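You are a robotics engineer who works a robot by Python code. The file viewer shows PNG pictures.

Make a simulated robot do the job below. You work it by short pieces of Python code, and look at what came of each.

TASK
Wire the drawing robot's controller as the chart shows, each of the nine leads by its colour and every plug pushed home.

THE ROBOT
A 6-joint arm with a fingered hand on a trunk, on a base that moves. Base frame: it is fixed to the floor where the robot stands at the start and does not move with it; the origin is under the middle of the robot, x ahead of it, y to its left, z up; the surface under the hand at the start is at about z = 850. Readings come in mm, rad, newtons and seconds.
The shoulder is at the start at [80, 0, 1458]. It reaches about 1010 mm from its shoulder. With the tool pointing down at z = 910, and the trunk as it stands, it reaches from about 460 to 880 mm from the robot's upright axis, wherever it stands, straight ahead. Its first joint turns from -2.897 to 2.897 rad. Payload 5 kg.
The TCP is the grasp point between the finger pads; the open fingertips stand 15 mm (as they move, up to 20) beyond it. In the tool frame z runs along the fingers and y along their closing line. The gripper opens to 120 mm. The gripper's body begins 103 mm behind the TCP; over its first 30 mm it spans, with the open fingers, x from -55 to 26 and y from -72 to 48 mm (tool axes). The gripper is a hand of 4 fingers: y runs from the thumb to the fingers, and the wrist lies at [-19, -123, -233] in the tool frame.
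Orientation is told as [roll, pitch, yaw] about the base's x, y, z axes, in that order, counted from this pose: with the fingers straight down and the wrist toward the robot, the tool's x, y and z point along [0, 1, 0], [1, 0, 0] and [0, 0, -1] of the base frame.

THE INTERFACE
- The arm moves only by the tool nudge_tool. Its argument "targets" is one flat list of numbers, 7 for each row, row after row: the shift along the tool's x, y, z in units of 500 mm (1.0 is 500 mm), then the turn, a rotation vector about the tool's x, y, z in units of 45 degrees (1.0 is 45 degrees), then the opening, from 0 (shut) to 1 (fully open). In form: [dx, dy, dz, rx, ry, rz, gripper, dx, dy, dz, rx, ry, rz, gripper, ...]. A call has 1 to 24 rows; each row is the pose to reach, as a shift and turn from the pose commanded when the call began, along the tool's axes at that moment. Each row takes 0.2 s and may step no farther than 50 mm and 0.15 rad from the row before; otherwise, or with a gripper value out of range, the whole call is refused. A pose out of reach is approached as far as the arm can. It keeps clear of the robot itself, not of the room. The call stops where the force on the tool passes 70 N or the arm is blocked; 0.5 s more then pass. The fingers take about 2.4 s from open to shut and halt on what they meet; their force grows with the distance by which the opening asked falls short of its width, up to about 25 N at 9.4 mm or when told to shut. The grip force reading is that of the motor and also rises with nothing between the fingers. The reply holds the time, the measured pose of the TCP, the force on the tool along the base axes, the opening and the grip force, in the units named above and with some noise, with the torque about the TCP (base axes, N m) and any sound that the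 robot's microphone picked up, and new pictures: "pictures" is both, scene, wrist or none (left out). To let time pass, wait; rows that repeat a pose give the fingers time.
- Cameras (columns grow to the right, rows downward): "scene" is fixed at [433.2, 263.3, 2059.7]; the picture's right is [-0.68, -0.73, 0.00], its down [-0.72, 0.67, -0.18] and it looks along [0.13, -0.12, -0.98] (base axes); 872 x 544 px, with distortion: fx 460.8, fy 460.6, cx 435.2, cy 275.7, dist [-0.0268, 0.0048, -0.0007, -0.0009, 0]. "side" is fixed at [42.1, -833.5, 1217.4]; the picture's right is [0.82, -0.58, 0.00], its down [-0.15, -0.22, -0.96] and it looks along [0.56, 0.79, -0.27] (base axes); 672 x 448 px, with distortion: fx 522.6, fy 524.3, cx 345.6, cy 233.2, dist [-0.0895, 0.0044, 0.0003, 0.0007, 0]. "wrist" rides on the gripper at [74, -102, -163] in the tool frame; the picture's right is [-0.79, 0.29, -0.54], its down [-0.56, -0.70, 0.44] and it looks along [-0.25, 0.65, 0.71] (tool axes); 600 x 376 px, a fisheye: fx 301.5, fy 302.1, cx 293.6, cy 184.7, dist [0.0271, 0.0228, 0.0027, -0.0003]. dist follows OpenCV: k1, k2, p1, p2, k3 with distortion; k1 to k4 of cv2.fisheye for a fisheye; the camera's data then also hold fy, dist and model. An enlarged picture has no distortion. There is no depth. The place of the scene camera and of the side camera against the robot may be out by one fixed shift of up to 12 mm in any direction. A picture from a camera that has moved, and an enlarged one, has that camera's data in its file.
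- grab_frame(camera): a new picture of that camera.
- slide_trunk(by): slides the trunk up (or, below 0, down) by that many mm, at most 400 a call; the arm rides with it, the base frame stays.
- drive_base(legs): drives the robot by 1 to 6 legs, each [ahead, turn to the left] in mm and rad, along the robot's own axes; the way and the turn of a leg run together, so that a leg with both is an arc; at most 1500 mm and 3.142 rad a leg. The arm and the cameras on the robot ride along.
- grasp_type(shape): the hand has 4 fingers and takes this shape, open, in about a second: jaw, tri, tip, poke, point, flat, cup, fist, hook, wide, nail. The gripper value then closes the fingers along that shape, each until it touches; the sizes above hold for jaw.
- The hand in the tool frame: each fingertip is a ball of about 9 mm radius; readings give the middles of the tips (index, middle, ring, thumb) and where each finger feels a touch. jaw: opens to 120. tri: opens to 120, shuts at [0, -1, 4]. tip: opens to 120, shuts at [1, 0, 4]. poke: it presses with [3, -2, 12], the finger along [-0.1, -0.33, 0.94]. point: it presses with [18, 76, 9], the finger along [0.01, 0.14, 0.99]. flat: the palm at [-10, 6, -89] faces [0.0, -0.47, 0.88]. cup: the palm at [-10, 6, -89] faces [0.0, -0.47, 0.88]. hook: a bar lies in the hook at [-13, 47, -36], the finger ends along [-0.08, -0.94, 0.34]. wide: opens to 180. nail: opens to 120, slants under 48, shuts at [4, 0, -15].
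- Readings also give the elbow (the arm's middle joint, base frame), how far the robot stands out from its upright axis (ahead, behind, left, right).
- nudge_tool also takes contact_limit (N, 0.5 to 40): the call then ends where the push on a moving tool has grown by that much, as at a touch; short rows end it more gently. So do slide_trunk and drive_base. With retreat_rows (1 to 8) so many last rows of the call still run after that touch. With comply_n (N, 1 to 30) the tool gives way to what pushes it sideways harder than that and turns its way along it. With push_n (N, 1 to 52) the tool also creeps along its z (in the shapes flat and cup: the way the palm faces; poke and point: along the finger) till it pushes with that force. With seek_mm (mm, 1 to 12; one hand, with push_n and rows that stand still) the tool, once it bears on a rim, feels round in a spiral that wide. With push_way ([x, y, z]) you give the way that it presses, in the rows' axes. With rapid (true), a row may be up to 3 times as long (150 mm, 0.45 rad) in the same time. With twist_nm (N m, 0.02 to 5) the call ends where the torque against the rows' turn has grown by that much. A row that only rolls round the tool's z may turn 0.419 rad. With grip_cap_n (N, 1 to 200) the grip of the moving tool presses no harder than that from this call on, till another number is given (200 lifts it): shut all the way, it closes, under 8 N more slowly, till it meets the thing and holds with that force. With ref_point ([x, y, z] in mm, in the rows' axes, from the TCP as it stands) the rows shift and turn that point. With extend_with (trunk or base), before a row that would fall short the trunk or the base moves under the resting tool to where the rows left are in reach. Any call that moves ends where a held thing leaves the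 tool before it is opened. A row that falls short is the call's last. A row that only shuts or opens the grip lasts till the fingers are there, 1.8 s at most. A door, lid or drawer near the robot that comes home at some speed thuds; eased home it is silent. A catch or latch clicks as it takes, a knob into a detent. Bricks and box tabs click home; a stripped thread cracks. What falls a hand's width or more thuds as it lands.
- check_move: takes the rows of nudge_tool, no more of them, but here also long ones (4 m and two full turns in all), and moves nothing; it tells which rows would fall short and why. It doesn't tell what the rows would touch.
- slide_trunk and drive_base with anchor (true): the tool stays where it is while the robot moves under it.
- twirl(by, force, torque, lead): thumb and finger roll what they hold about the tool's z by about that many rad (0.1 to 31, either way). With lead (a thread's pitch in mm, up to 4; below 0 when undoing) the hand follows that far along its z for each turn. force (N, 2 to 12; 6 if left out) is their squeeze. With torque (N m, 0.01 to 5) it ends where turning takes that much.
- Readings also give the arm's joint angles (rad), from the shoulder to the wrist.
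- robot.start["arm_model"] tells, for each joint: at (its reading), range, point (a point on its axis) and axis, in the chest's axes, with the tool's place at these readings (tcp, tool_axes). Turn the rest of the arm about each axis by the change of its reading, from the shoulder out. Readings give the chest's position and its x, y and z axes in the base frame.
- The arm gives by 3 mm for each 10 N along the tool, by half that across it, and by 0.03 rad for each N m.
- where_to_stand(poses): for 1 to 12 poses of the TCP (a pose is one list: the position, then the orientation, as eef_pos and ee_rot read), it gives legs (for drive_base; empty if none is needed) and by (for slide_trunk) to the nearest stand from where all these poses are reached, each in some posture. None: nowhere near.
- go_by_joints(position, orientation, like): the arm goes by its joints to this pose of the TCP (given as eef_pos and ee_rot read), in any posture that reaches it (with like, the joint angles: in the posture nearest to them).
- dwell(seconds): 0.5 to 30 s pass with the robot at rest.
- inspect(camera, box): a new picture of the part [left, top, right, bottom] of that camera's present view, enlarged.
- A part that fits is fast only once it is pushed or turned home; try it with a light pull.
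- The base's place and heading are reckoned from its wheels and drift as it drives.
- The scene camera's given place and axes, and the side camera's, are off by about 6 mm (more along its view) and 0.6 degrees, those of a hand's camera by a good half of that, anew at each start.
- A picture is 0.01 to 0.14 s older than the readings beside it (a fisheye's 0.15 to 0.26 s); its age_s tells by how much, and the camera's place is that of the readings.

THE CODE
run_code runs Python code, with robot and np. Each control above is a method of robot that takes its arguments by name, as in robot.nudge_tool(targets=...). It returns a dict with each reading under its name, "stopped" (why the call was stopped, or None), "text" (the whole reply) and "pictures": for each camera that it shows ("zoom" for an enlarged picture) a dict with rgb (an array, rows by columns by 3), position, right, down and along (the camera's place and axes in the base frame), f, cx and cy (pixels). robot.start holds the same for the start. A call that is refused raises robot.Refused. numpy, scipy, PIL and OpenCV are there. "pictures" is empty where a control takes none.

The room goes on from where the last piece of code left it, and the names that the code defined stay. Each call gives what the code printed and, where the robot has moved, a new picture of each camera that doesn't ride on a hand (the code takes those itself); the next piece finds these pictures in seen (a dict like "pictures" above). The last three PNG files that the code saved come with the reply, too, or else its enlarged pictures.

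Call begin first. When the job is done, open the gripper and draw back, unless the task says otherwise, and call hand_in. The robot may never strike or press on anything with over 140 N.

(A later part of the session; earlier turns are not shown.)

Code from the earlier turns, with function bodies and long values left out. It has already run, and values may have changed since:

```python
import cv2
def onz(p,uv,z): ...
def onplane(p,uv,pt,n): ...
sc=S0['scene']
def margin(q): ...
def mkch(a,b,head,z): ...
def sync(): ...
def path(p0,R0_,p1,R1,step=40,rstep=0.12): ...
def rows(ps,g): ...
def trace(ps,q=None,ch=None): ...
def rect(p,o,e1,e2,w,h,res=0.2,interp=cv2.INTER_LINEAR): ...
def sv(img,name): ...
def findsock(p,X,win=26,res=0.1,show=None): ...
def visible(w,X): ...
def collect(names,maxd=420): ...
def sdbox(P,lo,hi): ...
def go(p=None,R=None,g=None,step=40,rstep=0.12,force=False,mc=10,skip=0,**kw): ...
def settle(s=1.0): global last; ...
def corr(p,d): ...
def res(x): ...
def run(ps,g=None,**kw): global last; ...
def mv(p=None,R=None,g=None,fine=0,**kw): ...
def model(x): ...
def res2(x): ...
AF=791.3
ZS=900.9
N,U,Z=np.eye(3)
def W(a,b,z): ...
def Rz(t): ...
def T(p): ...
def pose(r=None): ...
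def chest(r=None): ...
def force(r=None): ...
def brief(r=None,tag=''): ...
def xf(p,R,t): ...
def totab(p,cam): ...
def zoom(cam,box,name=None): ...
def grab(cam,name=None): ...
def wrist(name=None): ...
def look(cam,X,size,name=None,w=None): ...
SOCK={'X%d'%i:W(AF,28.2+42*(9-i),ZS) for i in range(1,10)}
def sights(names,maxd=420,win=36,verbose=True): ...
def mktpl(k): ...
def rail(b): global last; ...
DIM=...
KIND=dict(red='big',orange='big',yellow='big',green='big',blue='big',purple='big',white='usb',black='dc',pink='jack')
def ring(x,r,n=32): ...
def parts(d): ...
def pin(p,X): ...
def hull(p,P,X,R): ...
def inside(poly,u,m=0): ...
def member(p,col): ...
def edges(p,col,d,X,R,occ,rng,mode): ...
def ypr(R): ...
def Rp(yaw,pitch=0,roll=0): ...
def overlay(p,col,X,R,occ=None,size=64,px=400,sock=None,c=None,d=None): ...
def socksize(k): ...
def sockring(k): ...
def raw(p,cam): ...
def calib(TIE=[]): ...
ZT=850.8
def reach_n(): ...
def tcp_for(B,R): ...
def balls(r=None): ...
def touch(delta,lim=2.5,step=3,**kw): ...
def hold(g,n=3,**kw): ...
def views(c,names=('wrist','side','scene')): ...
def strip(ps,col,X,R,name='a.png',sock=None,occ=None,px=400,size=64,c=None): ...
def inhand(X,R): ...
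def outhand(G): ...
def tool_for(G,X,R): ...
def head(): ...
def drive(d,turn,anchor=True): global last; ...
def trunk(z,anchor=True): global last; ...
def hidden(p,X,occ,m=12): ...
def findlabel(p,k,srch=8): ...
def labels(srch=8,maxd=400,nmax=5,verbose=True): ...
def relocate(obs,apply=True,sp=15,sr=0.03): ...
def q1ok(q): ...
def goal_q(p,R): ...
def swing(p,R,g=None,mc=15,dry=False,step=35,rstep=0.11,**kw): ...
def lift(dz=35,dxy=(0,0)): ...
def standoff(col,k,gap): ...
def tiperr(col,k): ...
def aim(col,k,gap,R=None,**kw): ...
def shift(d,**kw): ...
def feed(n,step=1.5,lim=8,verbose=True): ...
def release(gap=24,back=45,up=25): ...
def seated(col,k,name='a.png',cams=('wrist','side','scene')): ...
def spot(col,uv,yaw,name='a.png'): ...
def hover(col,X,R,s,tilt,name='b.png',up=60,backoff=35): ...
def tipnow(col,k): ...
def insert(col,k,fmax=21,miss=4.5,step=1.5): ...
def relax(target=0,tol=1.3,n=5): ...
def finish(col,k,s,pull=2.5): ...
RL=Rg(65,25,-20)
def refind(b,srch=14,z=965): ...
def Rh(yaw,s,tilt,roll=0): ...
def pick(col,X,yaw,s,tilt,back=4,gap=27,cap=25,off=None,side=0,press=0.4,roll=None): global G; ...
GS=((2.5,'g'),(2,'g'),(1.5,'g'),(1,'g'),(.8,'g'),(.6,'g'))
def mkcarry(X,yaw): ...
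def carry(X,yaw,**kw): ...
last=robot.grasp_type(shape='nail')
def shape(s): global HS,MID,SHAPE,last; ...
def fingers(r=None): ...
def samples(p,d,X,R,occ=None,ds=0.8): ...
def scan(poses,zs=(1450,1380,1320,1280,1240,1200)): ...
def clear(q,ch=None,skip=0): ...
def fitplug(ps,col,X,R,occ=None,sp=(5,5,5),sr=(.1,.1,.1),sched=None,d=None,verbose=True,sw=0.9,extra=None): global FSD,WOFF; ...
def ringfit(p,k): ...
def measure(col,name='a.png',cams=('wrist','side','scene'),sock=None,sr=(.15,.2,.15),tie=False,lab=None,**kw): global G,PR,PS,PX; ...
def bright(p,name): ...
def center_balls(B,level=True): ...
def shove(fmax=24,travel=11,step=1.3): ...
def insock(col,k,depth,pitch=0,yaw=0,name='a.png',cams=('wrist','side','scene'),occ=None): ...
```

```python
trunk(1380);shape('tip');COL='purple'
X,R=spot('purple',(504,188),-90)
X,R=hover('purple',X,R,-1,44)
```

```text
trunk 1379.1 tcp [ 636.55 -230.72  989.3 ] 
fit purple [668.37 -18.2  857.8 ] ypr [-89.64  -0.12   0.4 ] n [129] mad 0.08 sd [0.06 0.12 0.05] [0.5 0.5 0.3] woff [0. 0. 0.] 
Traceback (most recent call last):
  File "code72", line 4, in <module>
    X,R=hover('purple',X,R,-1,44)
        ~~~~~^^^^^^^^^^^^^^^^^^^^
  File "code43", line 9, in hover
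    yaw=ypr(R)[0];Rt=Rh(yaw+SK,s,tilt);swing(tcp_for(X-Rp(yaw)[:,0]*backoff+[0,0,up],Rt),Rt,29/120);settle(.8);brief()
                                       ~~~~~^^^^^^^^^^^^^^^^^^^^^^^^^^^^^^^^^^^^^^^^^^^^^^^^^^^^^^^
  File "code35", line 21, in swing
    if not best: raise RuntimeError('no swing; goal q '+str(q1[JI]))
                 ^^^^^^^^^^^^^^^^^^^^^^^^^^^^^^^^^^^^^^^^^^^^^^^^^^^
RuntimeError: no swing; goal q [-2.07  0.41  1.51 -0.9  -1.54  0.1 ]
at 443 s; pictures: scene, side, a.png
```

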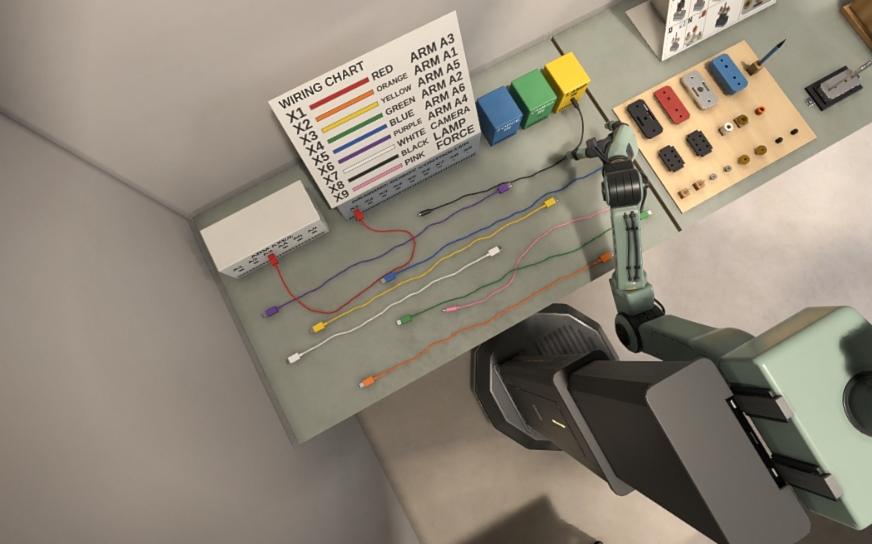

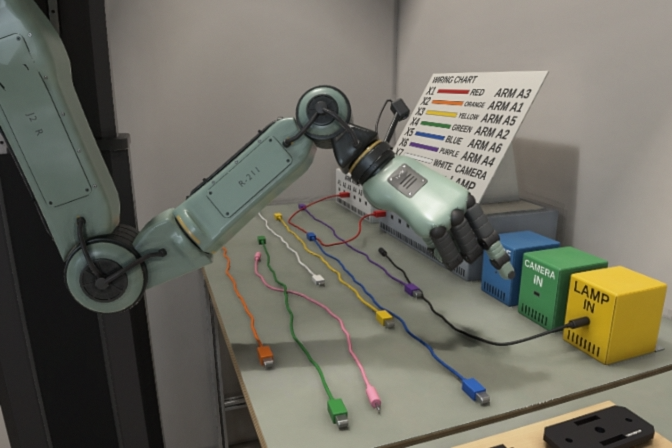

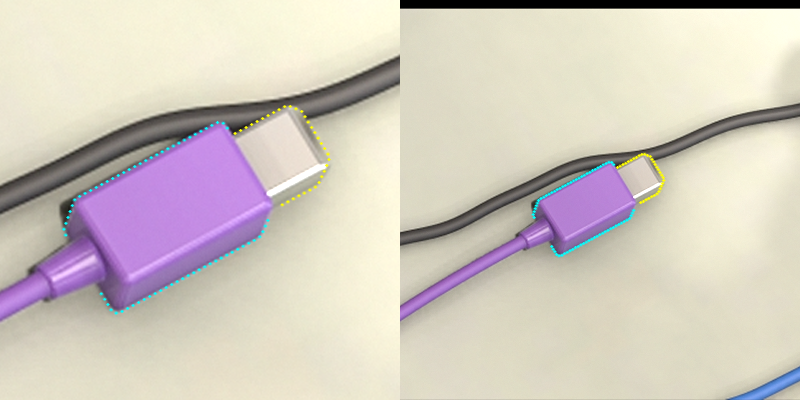

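```python
swing(W(600,-150,1010),RL,29/120);rail(220);refind(110)
X,R=hover('purple',X,R,-1,44)
pick('purple',X,ypr(R)[0],-1,44,back=3,gap=27,cap=16);lift(22);measure('purple')
```

```text
swing 11 ((124.3, 'table', 1), 1, 0) to q [-1.25 -0.02  2.28  0.27 -1.22  0.23]
rail [  88.24  231.08 1378.6 ] head -91.0 
swing 2 ((91.0, 'table', 0), 1, 0) to q [-1.38 -0.06  2.18  0.17 -1.05  0.31]
Traceback (most recent call last):
  File "code73", line 2, in <module>
    swing(W(600,-150,1010),RL,29/120);rail(220);refind(110)
                                                ~~~~~~^^^^^
  File "code47", line 5, in refind
    if len(o)<3: wrist('a.png');raise RuntimeError('few labels')
                                ^^^^^^^^^^^^^^^^^^^^^^^^^^^^^^^^
RuntimeError: few labels
at 449 s; pictures: scene, side, a.png
```

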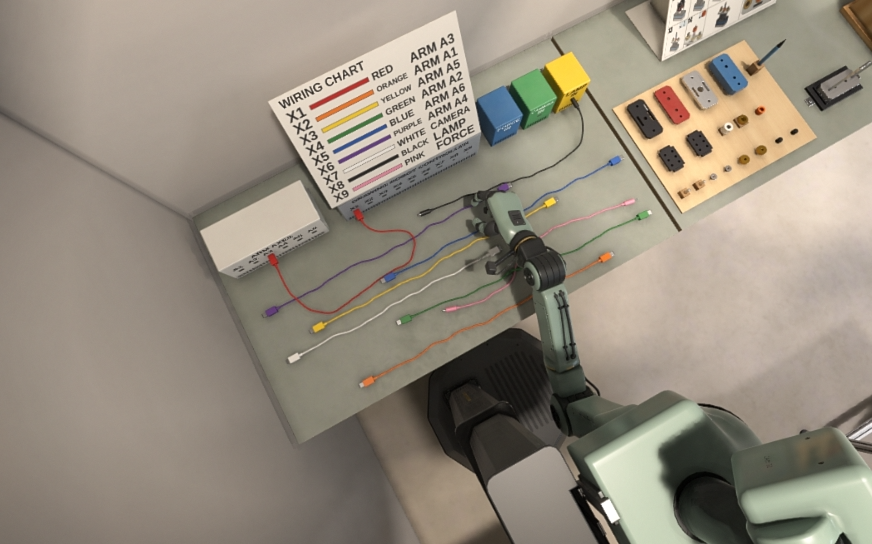

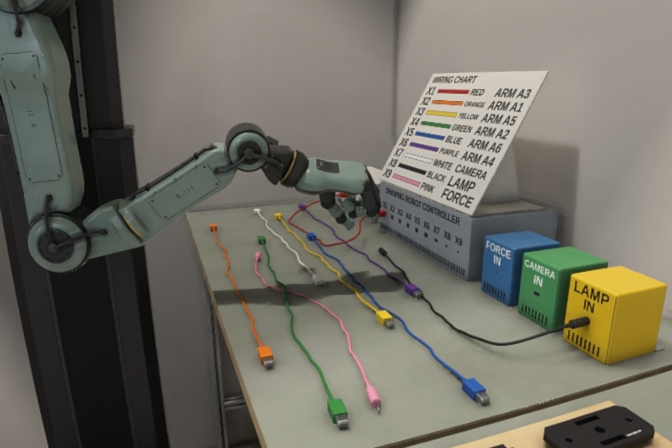

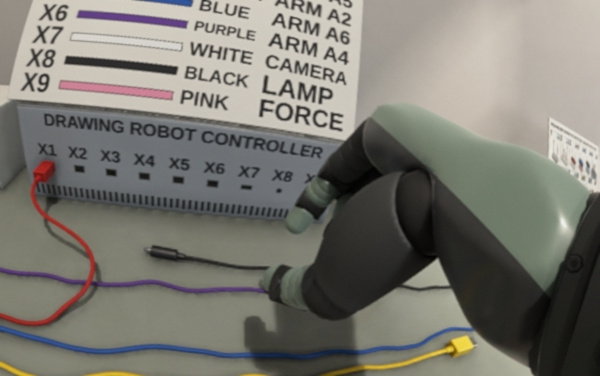

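```python
w=wrist();print([onplane(w,u,W(AF,0,0),N)-SOCK[k] for k,u in dict(X2=(80,169),X5=(178,180),X8=(279,191)).items()]);print(last['robot x, y, heading'],pose()[0])
o=labels(22)
```

```text
[array([ 0.  ,  4.22, -0.62]), array([ 0.  ,  5.33, -0.72]), array([ 0.  ,  4.66, -1.09])]
[147.0, 192.8, -1.856] [619.63 108.93 963.8 ]
at 449 s; pictures: none, as the robot has not moved
```

```python
_hidden=hidden
def hidden(p,X,occ,m=12):
    c=occ[:,:3]-p['position'];return _hidden(p,X,occ[(np.linalg.norm(c,axis=1)>occ[:,3]+15)&(c@p['along']>20)],m)
relocate(labels(12))
X,R=hover('purple',X,R,-1,44)
pick('purple',X,ypr(R)[0],-1,44,back=3,gap=27,cap=16);lift(22);measure('purple')
```

```text
X8 [ 4.58 -0.89] 1.00; X6 [ 4.75 -0.83] 1.00; X5 [ 4.86 -0.75] 1.00; X4 [ 4.97 -0.7 ] 1.00; X2 [ 4.85 -0.77] 1.00; 
reloc [ 0.43 -4.8   0.55] deg 0.09 rms 0.04
swing 12 ((54.7, 'table', 1), 1, 0) to q [-1.66  0.26  1.74 -0.7  -1.32 -0.22]
 t=453 p [672.    20.08 921.6 ] F [ 0.44 -0.06 -0.04] gap 28.9 gf 0.0 q [-1.65  0.27  1.74 -0.68 -1.32 -0.23] 
fit purple [668.51 -18.19 857.54] ypr [-89.94   0.35   1.49] n [102, 102, 113] mad 0.07 sd [0.06 0.1  0.09] [0.5 0.2 0.2] woff [ 0.7  -2.38 -1.28] 
balls [692.6  -21.05 870.41] [647.37 -17.65 870.47] want [669.21 -17.57 862.02]
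  >> stopped in row 7: the force on the tool changed by as much as was asked; the commanded pose now lies on the row's line, as far along as the tool got
down [691.64 -18.72 862.31] [646.72 -16.7  862.99] [0.12 1.07 0.7 ] [None, None, None, [3.8, -28.5, 15.1]]
pressed [691.67 -18.55 862.37] [645.65 -16.72 862.73] [-0.43 -0.17  2.54] [None, None, None, [4.6, -27.3, 16.3]]
 t=462 p [670.07 -14.81 865.2 ] F [0.33 0.84 3.  ] gap 6.2 gf 15.9 q [-1.58  0.21  1.63 -0.71 -1.12 -0.13] 
[682.97 -17.92 859.78] [654.01 -18.83 863.21] [[0.7, 7.1, 6.0], None, None, [-0.3, -9.5, 3.8]]
 t=465 p [667.97 -14.35 887.1 ] F [ 0.03  0.5  -0.22] gap 6.3 gf 6.9 q [-1.58  0.21  1.69 -0.69 -1.17 -0.18] 
fit purple [665.44 -19.34 880.51] ypr [-90.79   0.59  -5.66] n [49, 79, 50] mad 0.06 sd [0.16 0.12 0.11] [0.7 0.3 0.5] woff [ 0.59 -0.7   0.03] 
  moved in hand [-0.77 -1.66  1.06] [-5.61 -0.55 -0.82]  pinch at [-2.19  0.3   3.03]
at 465 s; pictures: scene, side, b.png, a.png
```

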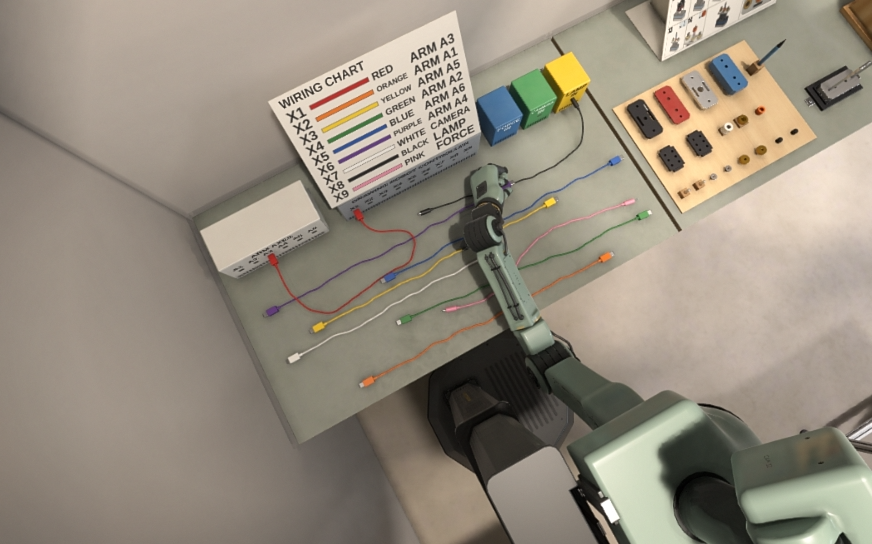

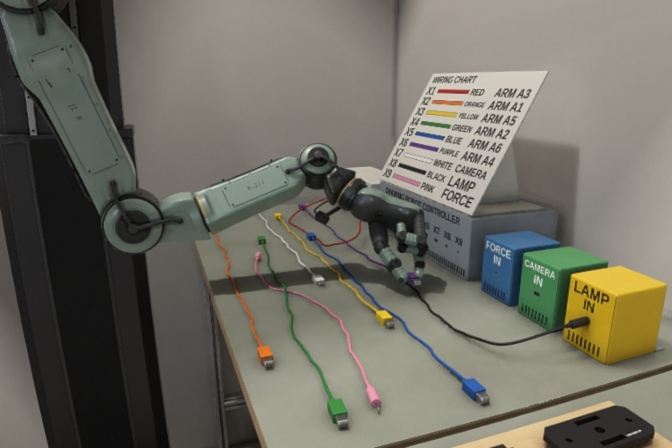

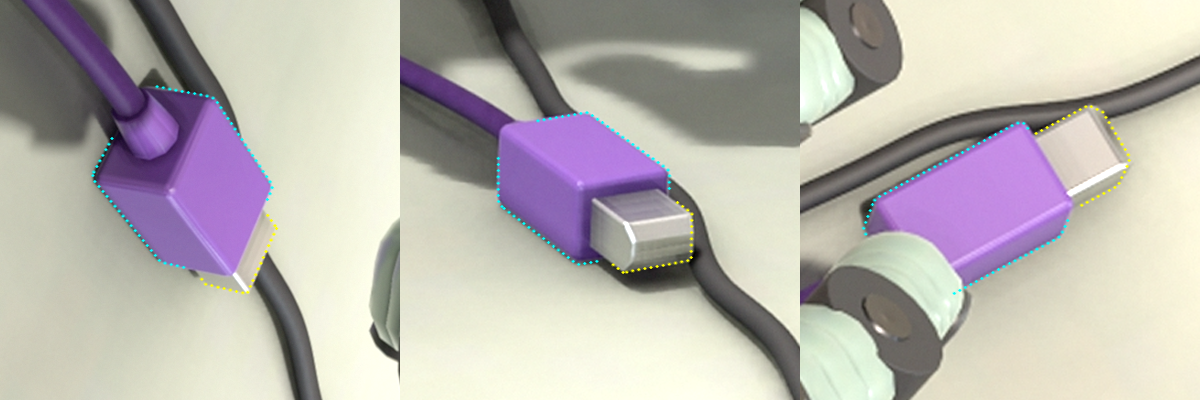

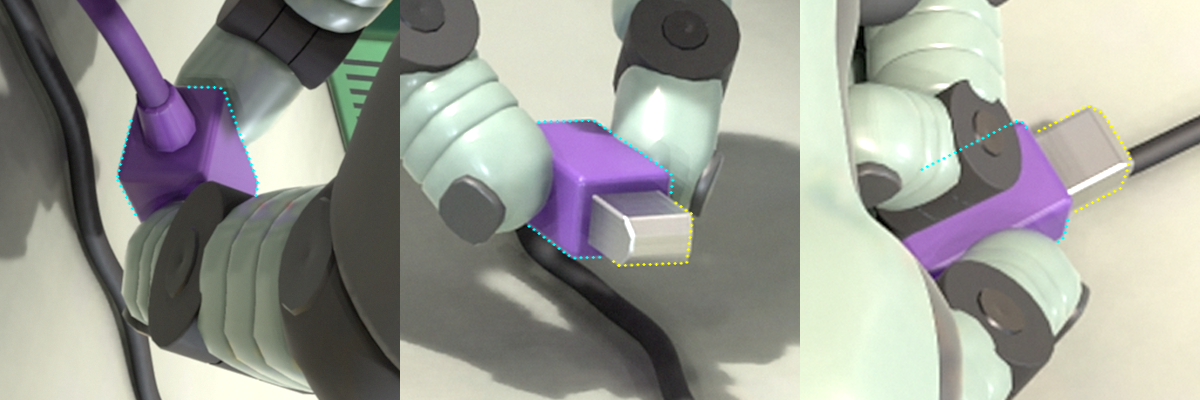

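```python
def putdown(X,yaw,gap=29):
    mv(*mkcarry(W(X[0],X[1],ZT+19),yaw),mc=-20,step=10,rstep=.06);touch([0,0,-16],2,step=2);brief()
    hold(gap/120,1);hold(gap/120,1);p,Rt=pose();mv(p+[0,0,15],Rt,step=6,mc=-20);mv(p+[0,0,55],Rt,step=20,mc=-20)
carry(W(627,-155,880),-93,step=10,mc=0);putdown((627,-155),-93)
sv(np.asarray(look('scene',W(640,500,857),330)['rgb']),'a.png')
```

```text
t=468 p [ 630.1 -148.9  887. ] F [ 0.29  0.08 -0.3 ] gap 6.3 gf 7.0 q [-1.27  0.14  1.75 -0.49 -0.94 -0.35] 
  >> stopped in row 7: the force on the tool changed by as much as was asked; the commanded pose now lies on the row's line, as far along as the tool got
 t=472 p [ 629.96 -151.01  864.8 ] F [ 0.4  -0.31  0.  ] gap 4.8 gf 8.7 q [-1.27  0.13  1.7  -0.51 -0.89 -0.31] STOP: stopped in row 7: the force on the tool changed by as much as was asked; the commanded pose now lies on the row's line, as far along as the tool got
at 477 s; pictures: scene, side, a.png
```

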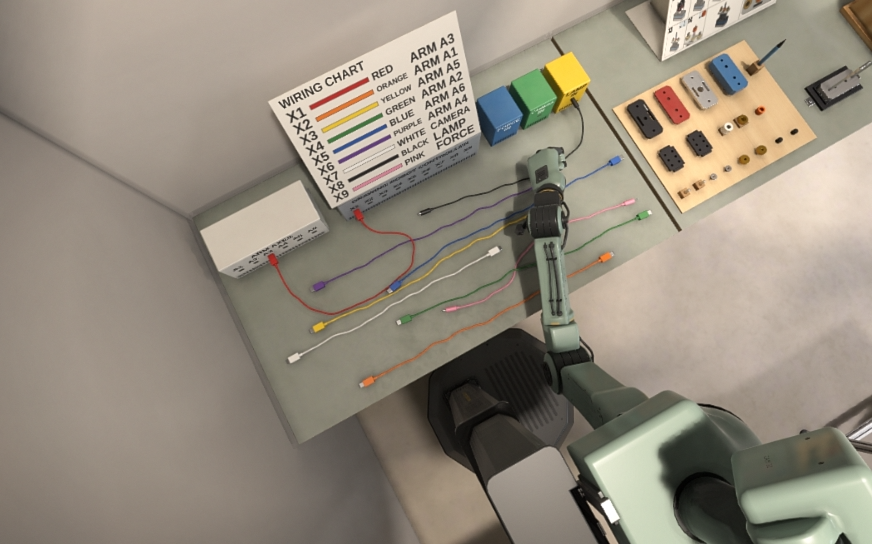

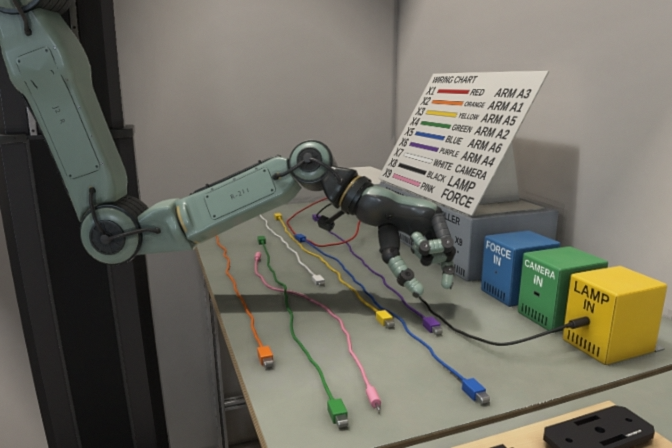

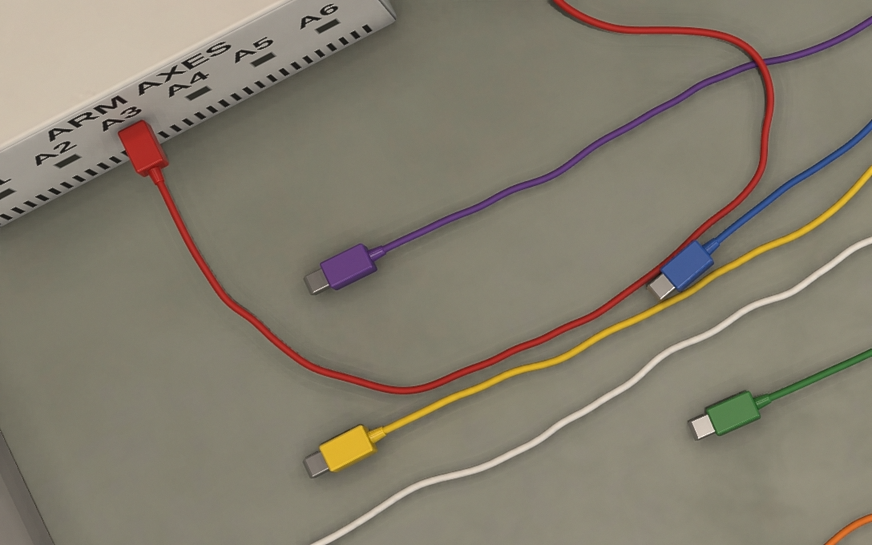

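```python
swing(W(600,150,1010),RL,29/120);rail(383);drive(0,-62-head());refind(400)
X,R=spot('purple',(319,287),90)
X,R=hover('purple',X,R,1,38)
```

```text
swing 12 ((58.7, 'table', 0), 1, 0) to q [-1.52 -0.07  2.33  0.02 -1.19  0.45]
rail [  89.83  381.14 1379.1 ] head -91.0 
base [  89.72  384.54 1378.5 ] head -61.2 tcp [ 601.75  315.97 1010.  ] 
swing 3 ((90.9, 'table', 0), 1, 0) to q [-1.28 -0.17  2.28 -0.25 -1.07  0.71]
reloc [ 1.38 -6.3  -1.15] deg -0.39 rms 0.04
reloc [-0.04  0.02 -1.1 ] deg -0.02 rms 0.03
base [  90.05  383.27 1378.5 ] head -61.7
fit purple [668.27 545.1  857.8 ] ypr [87.62  0.01 -0.29] n [124] mad 0.12 sd [0.06 0.11 0.05] [0.5 0.6 0.4] woff [0. 0. 0.] 
swing 6 ((53.3, 'table', 1), 1, 0) to q [-1.19  0.11  1.92  0.39 -1.22  0.46]
 t=490 p [669.38 507.19 919.7 ] F [-0.37  0.15 -0.21] gap 31.4 gf 0.1 q [-1.2   0.11  1.91  0.38 -1.2   0.46] 
fit purple [668.24 545.02 857.72] ypr [87.4  -1.11 -2.14] n [101, 63, 114] mad 0.04 sd [0.07 0.12 0.12] [0.6 0.5 0.2] woff [ 1.7  -1.81 -1.61]
at 490 s; pictures: scene, side, a.png, b.png
```

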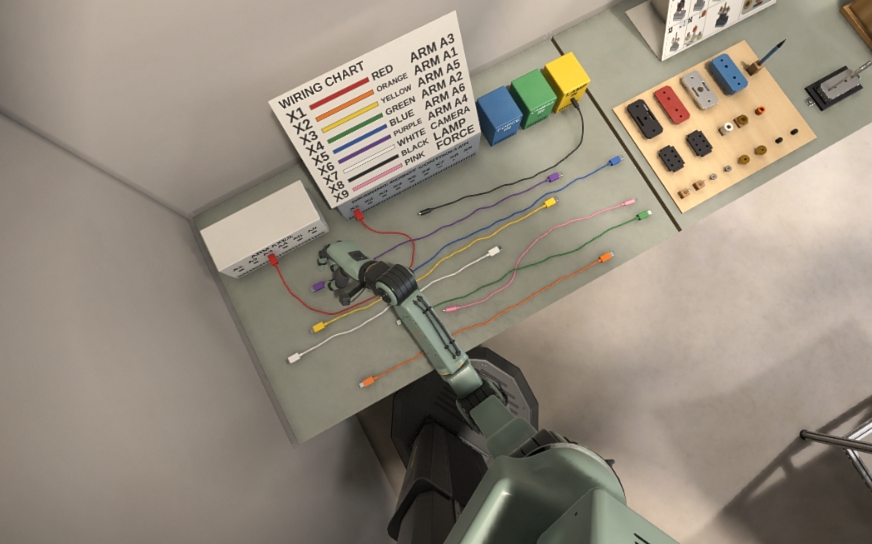

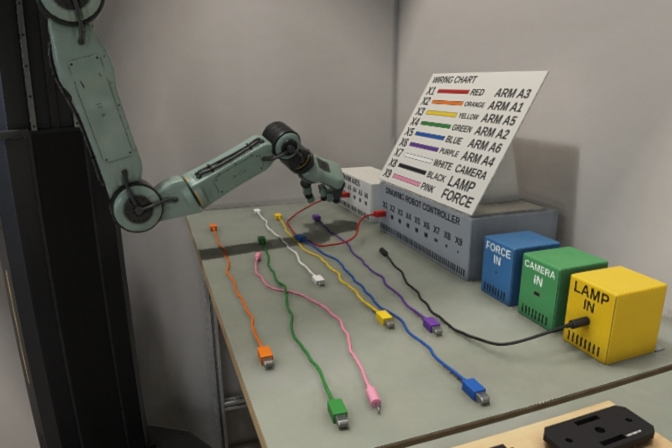

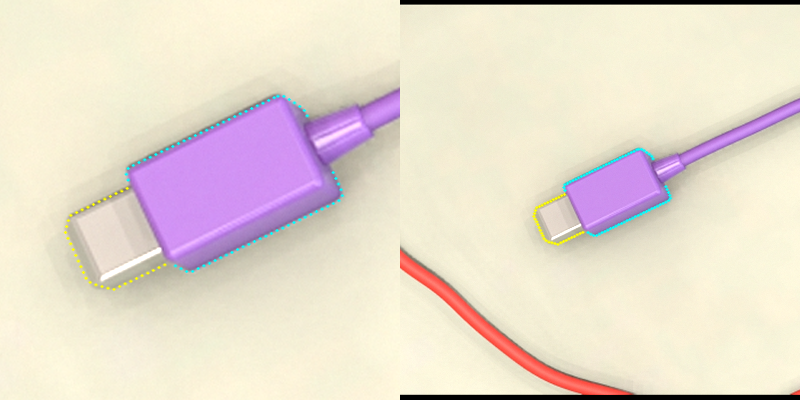

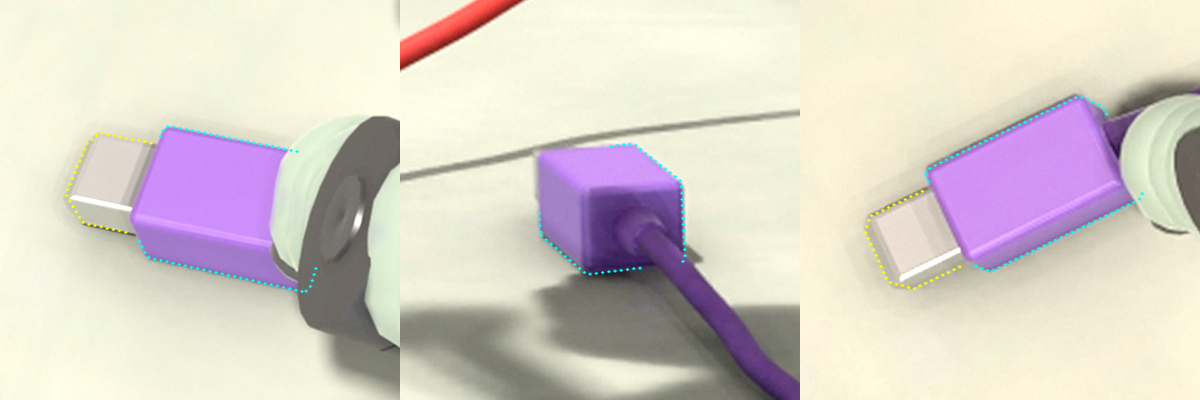

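```python
pick('purple',X,ypr(R)[0],1,38,back=5,cap=25);lift(45);measure('purple',name=None)
carry(W(700,545,915),45);carry(W(725,565,908),0);aim('purple','A4',14,mc=-3);settle(.7);measure('purple',sock='A4');brief();print(clear(np.array(last['joint angles']),skip=10))
```

```text
balls [694.31 536.51 869.47] [647.21 539.95 869.88] want [669.71 538.21 861.69]
  >> stopped in row 7: the force on the tool changed by as much as was asked; the commanded pose now lies on the row's line, as far along as the tool got
down [693.37 534.19 862.43] [646.28 537.63 862.93] [-0.24 -0.27  2.1 ] [None, None, None, [-6.2, -25.6, 15.2]]
pressed [693.3  535.21 862.63] [646.21 538.64 863.13] [-0.43 -0.68  2.84] [None, None, None, [-6.6, -25.4, 14.1]]
 t=499 p [669.97 533.77 865.1 ] F [ 0.69 -0.52  1.25] gap 11.8 gf 11.6 q [-1.26  0.09  1.77  0.35 -1.04  0.47] 
[683.53 536.67 861.56] [653.3  537.9  863.85] [[2.3, 7.2, 4.9], None, None, [0.4, -10.7, 4.4]]
 t=502 p [670.73 534.8  909.6 ] F [-0.08  0.22  0.12] gap 11.9 gf 11.1 q [-1.27  0.11  1.88  0.33 -1.16  0.53] 
fit purple [668.35 545.62 904.08] ypr [88.48 -0.37 -2.55] n [92, 36, 107] mad 0.06 sd [0.08 0.11 0.19] [0.8 0.7 0.3] woff [ 0.14 -1.86 -1.  ] 
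  moved in hand [1.27 2.4  1.87] [-2.55  0.35  1.08]  pinch at [-7.1  -0.45  2.72]
 t=504 p [694.42 536.43 921.3 ] F [-0.33 -0.71 -0.4 ] gap 11.9 gf 11.1 q [-1.59  0.15  1.87 -0.5  -1.31  1.56] 
 t=507 p [713.17 559.83 912.9 ] F [-0.36 -0.2  -0.9 ] gap 11.8 gf 11.3 q [-1.79  0.52  1.29 -0.88 -1.78  2.39] 
fit purple [749.34 572.27 899.69] ypr [-1.4   0.45  4.23] n [89, 73, 81] mad 0.09 sd [0.11 0.09 0.11] [0.7 0.3 0.2] woff [ 0.65 -1.37 -0.7 ] 
  moved in hand [-3.04  0.2  -1.46] [ 4.32 -0.69 -1.41]  pinch at [-3.54 -0.84  4.65]
  TIP-SOCKET [-14.97   1.39  -1.  ] ypr [-1.4   0.45  4.23]
 t=509 p [741.62 569.17 906.5 ] F [ 0.07 -0.24  0.04] gap 11.8 gf 11.4 q [-1.77  0.59  1.15 -0.87 -1.73  2.43] 
(13.4, 'wall', 14)
at 509 s; pictures: scene, side, a.png
```

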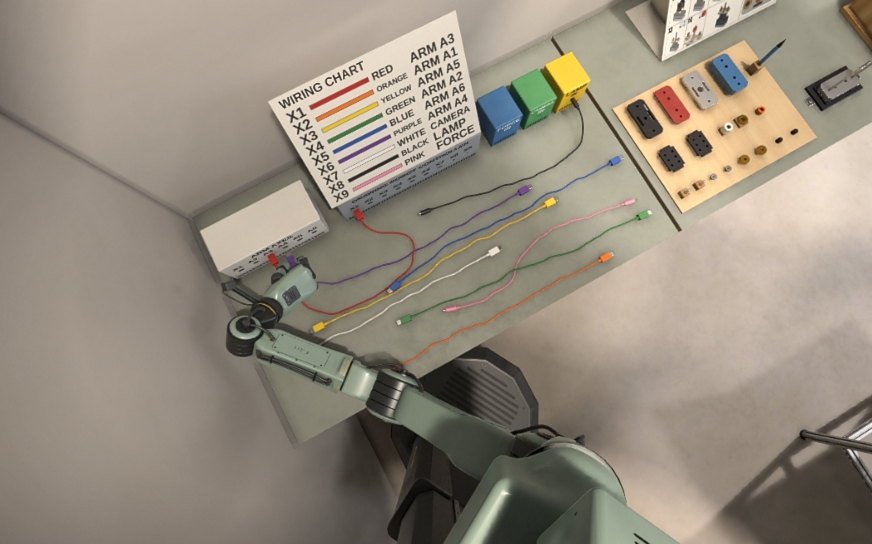

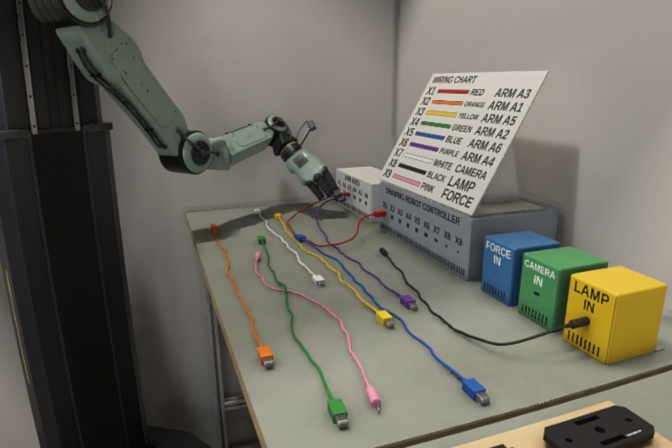

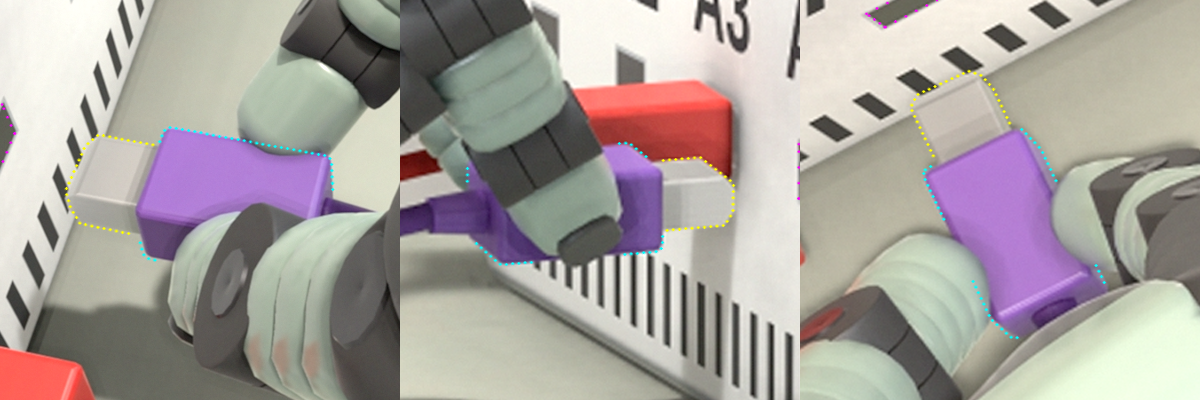

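```python
sct=totab(sc,'scene')
print([onz(sct,u,0) for u in [(360,418),(420,542)]],onz(sct,(297,445),850),onz(sct,(291,445),850))
p,Rt=pose();wr=p+Rt@[-19,-123,-233];print('wrist',wr)
pz=look('scene',wr,260);im=rect(pz,wr,-U,-N,260,200,0.4)
for b in range(700,800,10): x=int(325+(wr[1]-b)/0.4);cv2.line(im,(x,0),(x,500),(255,0,255) if b==770 else (0,255,255),1);cv2.putText(im,str(b%100),(x-8,12),0,0.4,(255,255,0))
sv(im,'a.png')
```

```text
[array([290.16, 777.26,   0.  ]), array([-273.51,  787.23,    0.  ])] [333.14 775.03 850.  ] [340.36 788.4  850.  ]
wrist [ 592.02  695.96 1083.49]
at 509 s; pictures: a.png
```

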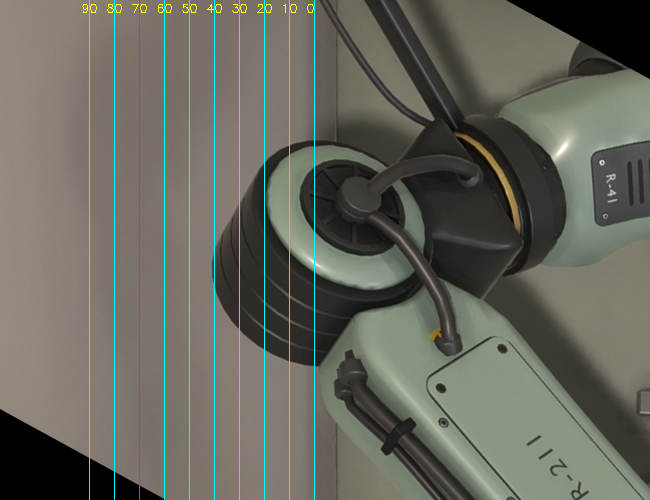

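```python
def finish(col,k,s,pull=2.5,gap=23,view=None):
    relax();relax(pull,1.0);relax(0,1.5);release(gap)
    p,Rt=pose();mv(p+[-55,-50 if k[0]=='A' else 0,45],Rt,mc=0);settle(.5);return seated(col,k,'b.png')
aim('purple','A4',14,mc=-4,R=Rp(0,0,1));aim('purple','A4',4.5,mc=-4,R=Rp(0,0,1));settle(.6);measure('purple',sock='A4')
if abs(PX[1]-SOCK['A4'][1])<2.5 and abs(PX[2]-ZS)<2.5 and np.abs(ypr(PR)).max()<3.5:
    if insert('purple','A4'): finish('purple','A4',1)
```

```text
fit purple [758.89 571.31 901.73] ypr [ 2.62 -0.08 -0.59] n [84, 56, 70] mad 0.08 sd [0.16 0.09 0.11] [0.8 0.3 0.3] woff [ 0.75 -3.2   0.15] 
  moved in hand [ 1.47 -0.64  0.2 ] [-1.93 -0.05  2.52]  pinch at [-6.22  0.39  3.62]
  TIP-SOCKET [-5.44  2.33  0.79] ypr [ 2.62 -0.08 -0.59]
  >> heard: snap
-2.2(0.1,1.9)F-0,-0,-0 -1.8(-0.7,0.1)F-0,-0,-0 1.6(-0.1,-0.1)F0,0,-0 2.3(-1.8,0.4)F0,0,-0 3.1(-0.6,0.3)F-0,-0,-0 4.8(-2.2,0.6)F-2,-1,0 4.5(-0.3,0.1)F-3,-0,-0 6.4(-1.1,1.0)F-4,0,-0 7.4(-1.4,2.4)F-4,0,0 8.9(-1.7,2.2)F-5,1,0 9.3(-1.2,2.4)F-6,-0,-1 10.2(-1.0,1.7)F-8,-1,1 10.5(0.3,1.4)F-11,-2,1 10.9(0.4,1.3)F-12,-1,2 12.1(-0.5,1.0)F-15,-1,1 15.2(0.4,0.5)F-11,-1,-0
snap [[1.2, 8.1, 4.6], None, None, [1.1, -9.5, 2.9]]
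  after [15.65  0.48  0.48] [-14.39  -0.78   0.15] [[1.9, 8.3, 4.8], None, None, [1.4, -8.9, 3.2]]
   relax 0 [769.13 566.65 906.6 ] [-1.19  0.01  0.18]
   relax 2.5 [768.04 567.6  906.8 ] [1.8  0.4  0.08]
   relax 0 [768.36 567.58 906.7 ] [ 0.69 -0.1   1.18]
 t=533 p [768.16 566.39 907.2 ] F [-0.14 -0.04  0.02] gap 23.5 gf 0.1 q [-1.75  0.66  1.01 -0.9  -1.66  2.42] 
fit purple [777.2  570.4  900.74] ypr [-0.88  0.02  0.43] n [108, 90, 101] mad 0.08 sd [0.12 0.07 0.07] [0.4 0.3 0.2] woff [ 1.45 -0.95 -1.07] 
  SEAT purple A4 [-0.1   0.19 -0.16]
at 537 s; pictures: scene, side, a.png, b.png
```

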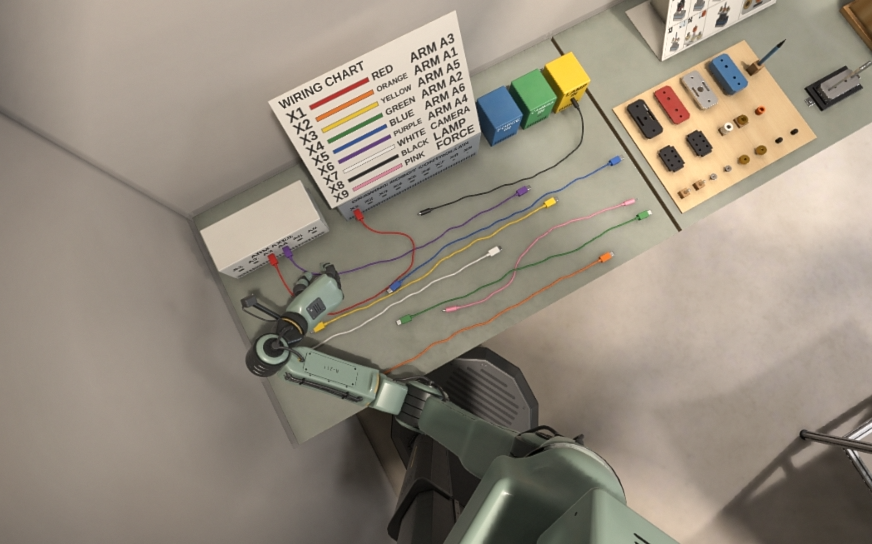

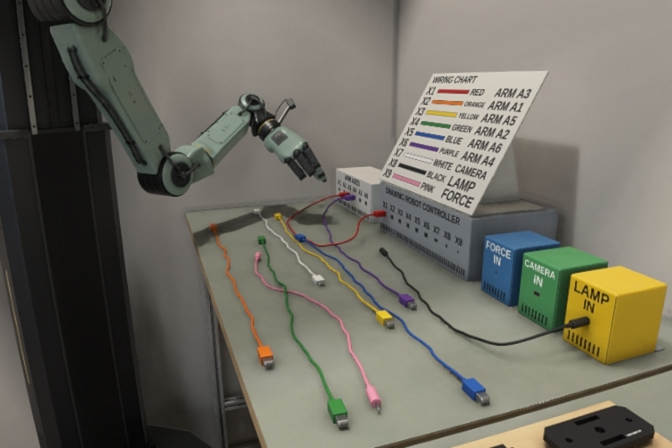

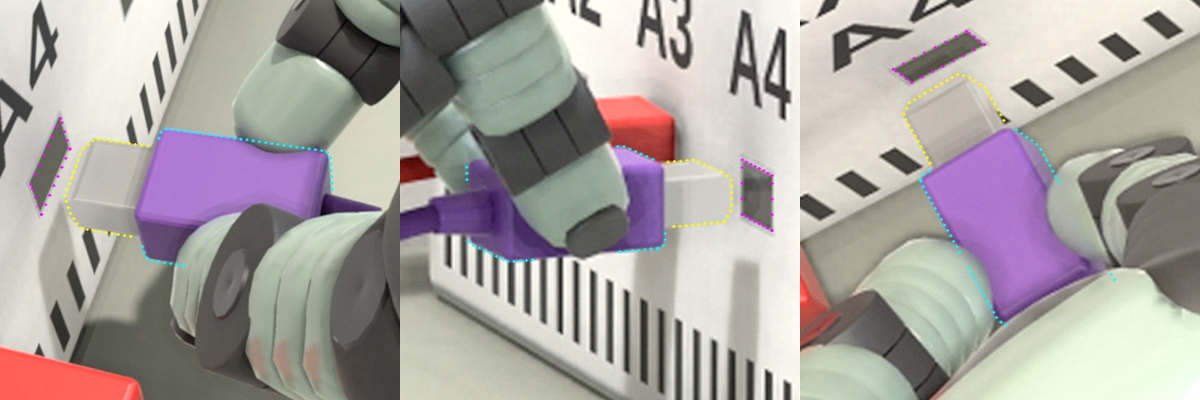

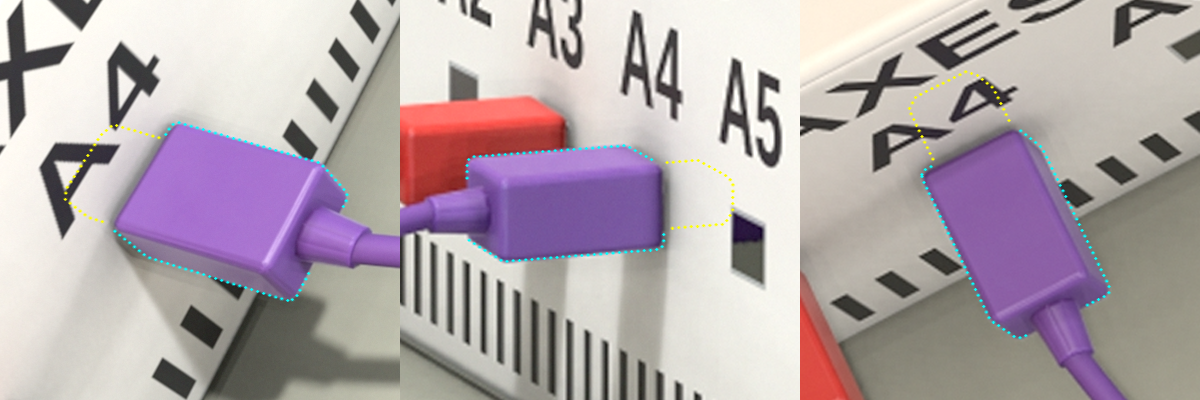

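```python
COL='blue';swing(W(660,400,1000),Rh(60,1,38),29/120)
X,R=spot('blue',(394,287),100)
X,R=hover('blue',X,R,1,38)
```

```text
swing 13 ((83.2, 'wall', 14), 1, 0) to q [-1.11  0.07  2.23  0.1  -1.41  0.82]
fit blue [571.59 367.92 857.8 ] ypr [102.43  -0.01  -0.13] n [91] mad 0.06 sd [0.1  0.12 0.05] [0.5 0.6 0.4] woff [0. 0. 0.] 
swing 8 ((53.3, 'table', 1), 1, 0) to q [-0.66  0.07  1.95  0.84 -1.64 -0.12]
 t=542 p [580.64 330.65 917.7 ] F [-0.01  0.04  0.04] gap 28.3 gf 0.0 q [-0.66  0.07  1.96  0.84 -1.63 -0.12] 
fit blue [571.37 367.95 857.56] ypr [101.83  -0.36  -0.89] n [108, 94, 130] mad 0.05 sd [0.06 0.09 0.09] [0.6 0.3 0.2] woff [ 1.15 -1.51 -1.9 ]
at 543 s; pictures: scene, side, a.png, b.png
```

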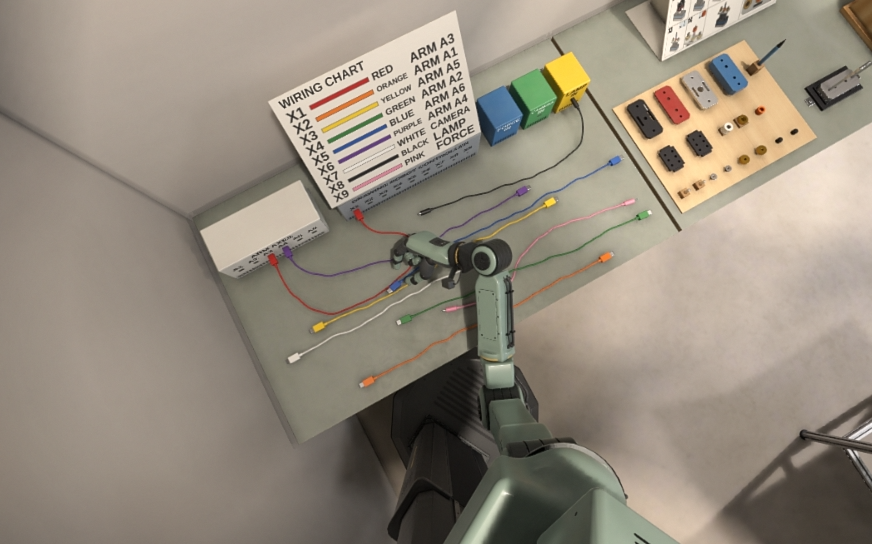

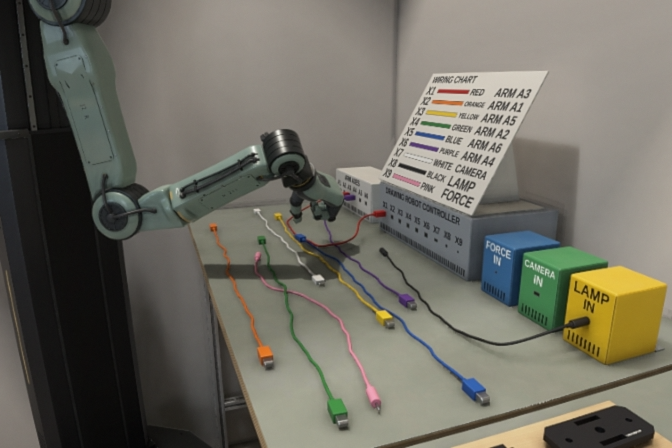

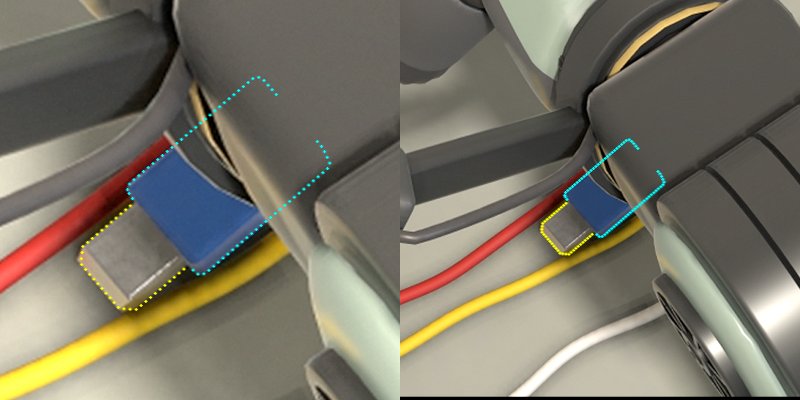

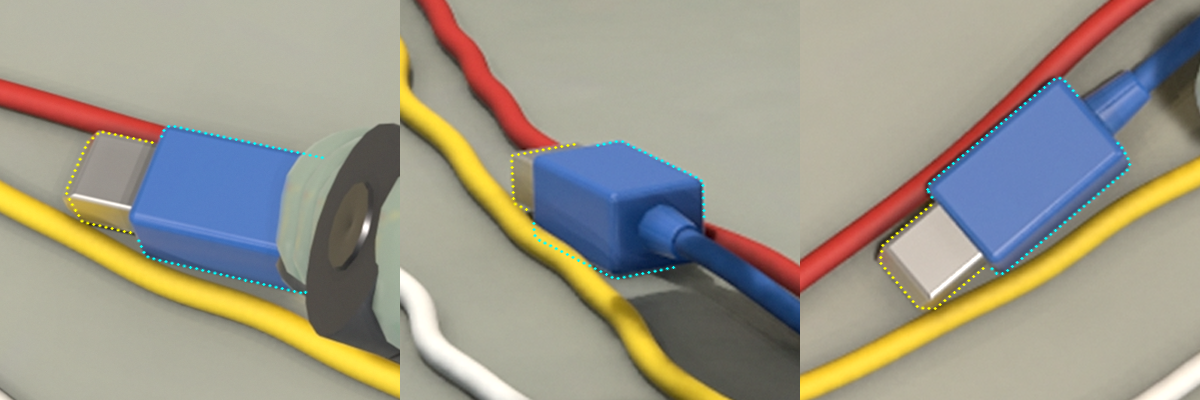

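```python
pick('blue',X,ypr(R)[0],1,38,back=4,cap=25,gap=29,press=0);lift(45);measure('blue');wrist('b.png')
```

```text
balls [596.34 366.31 868.01] [549.24 357.47 869.04] want [573.33 362.53 861.4 ]
  >> stopped in row 6: the force on the tool changed by as much as was asked; the commanded pose now lies on the row's line, as far along as the tool got
down [596.45 364.78 862.31] [548.88 356.96 863.92] [ 0.31 -0.75  1.4 ] [None, None, None, [-6.7, -27.8, 13.1]]
 t=551 p [573.79 356.77 866.2 ] F [-0.04  0.81  3.31] gap 6.0 gf 25.0 q [-0.72 -0.01  1.88  0.81 -1.49 -0.18] 
[586.18 364.54 863.43] [557.67 355.72 863.69] [[2.0, 6.4, 4.9], None, None, [-0.1, -10.3, 4.9]]
 t=554 p [570.09 356.29 913.1 ] F [ 0.22 -0.16  0.07] gap 3.9 gf 11.2 q [-0.71  0.01  2.    0.81 -1.59 -0.08] 
fit blue [566.48 364.4  902.77] ypr [111.16  -3.33  -9.09] n [95, 47, 90] mad 0.10 sd [0.08 0.12 0.13] [0.6 0.7 0.4] woff [-0.32 -0.51 -0.51] 
  moved in hand [-1.01  2.58 -1.66] [-9.42  2.36  9.49]  pinch at [-6.5   0.68  5.71]
at 553 s; pictures: scene, side, a.png, b.png
```

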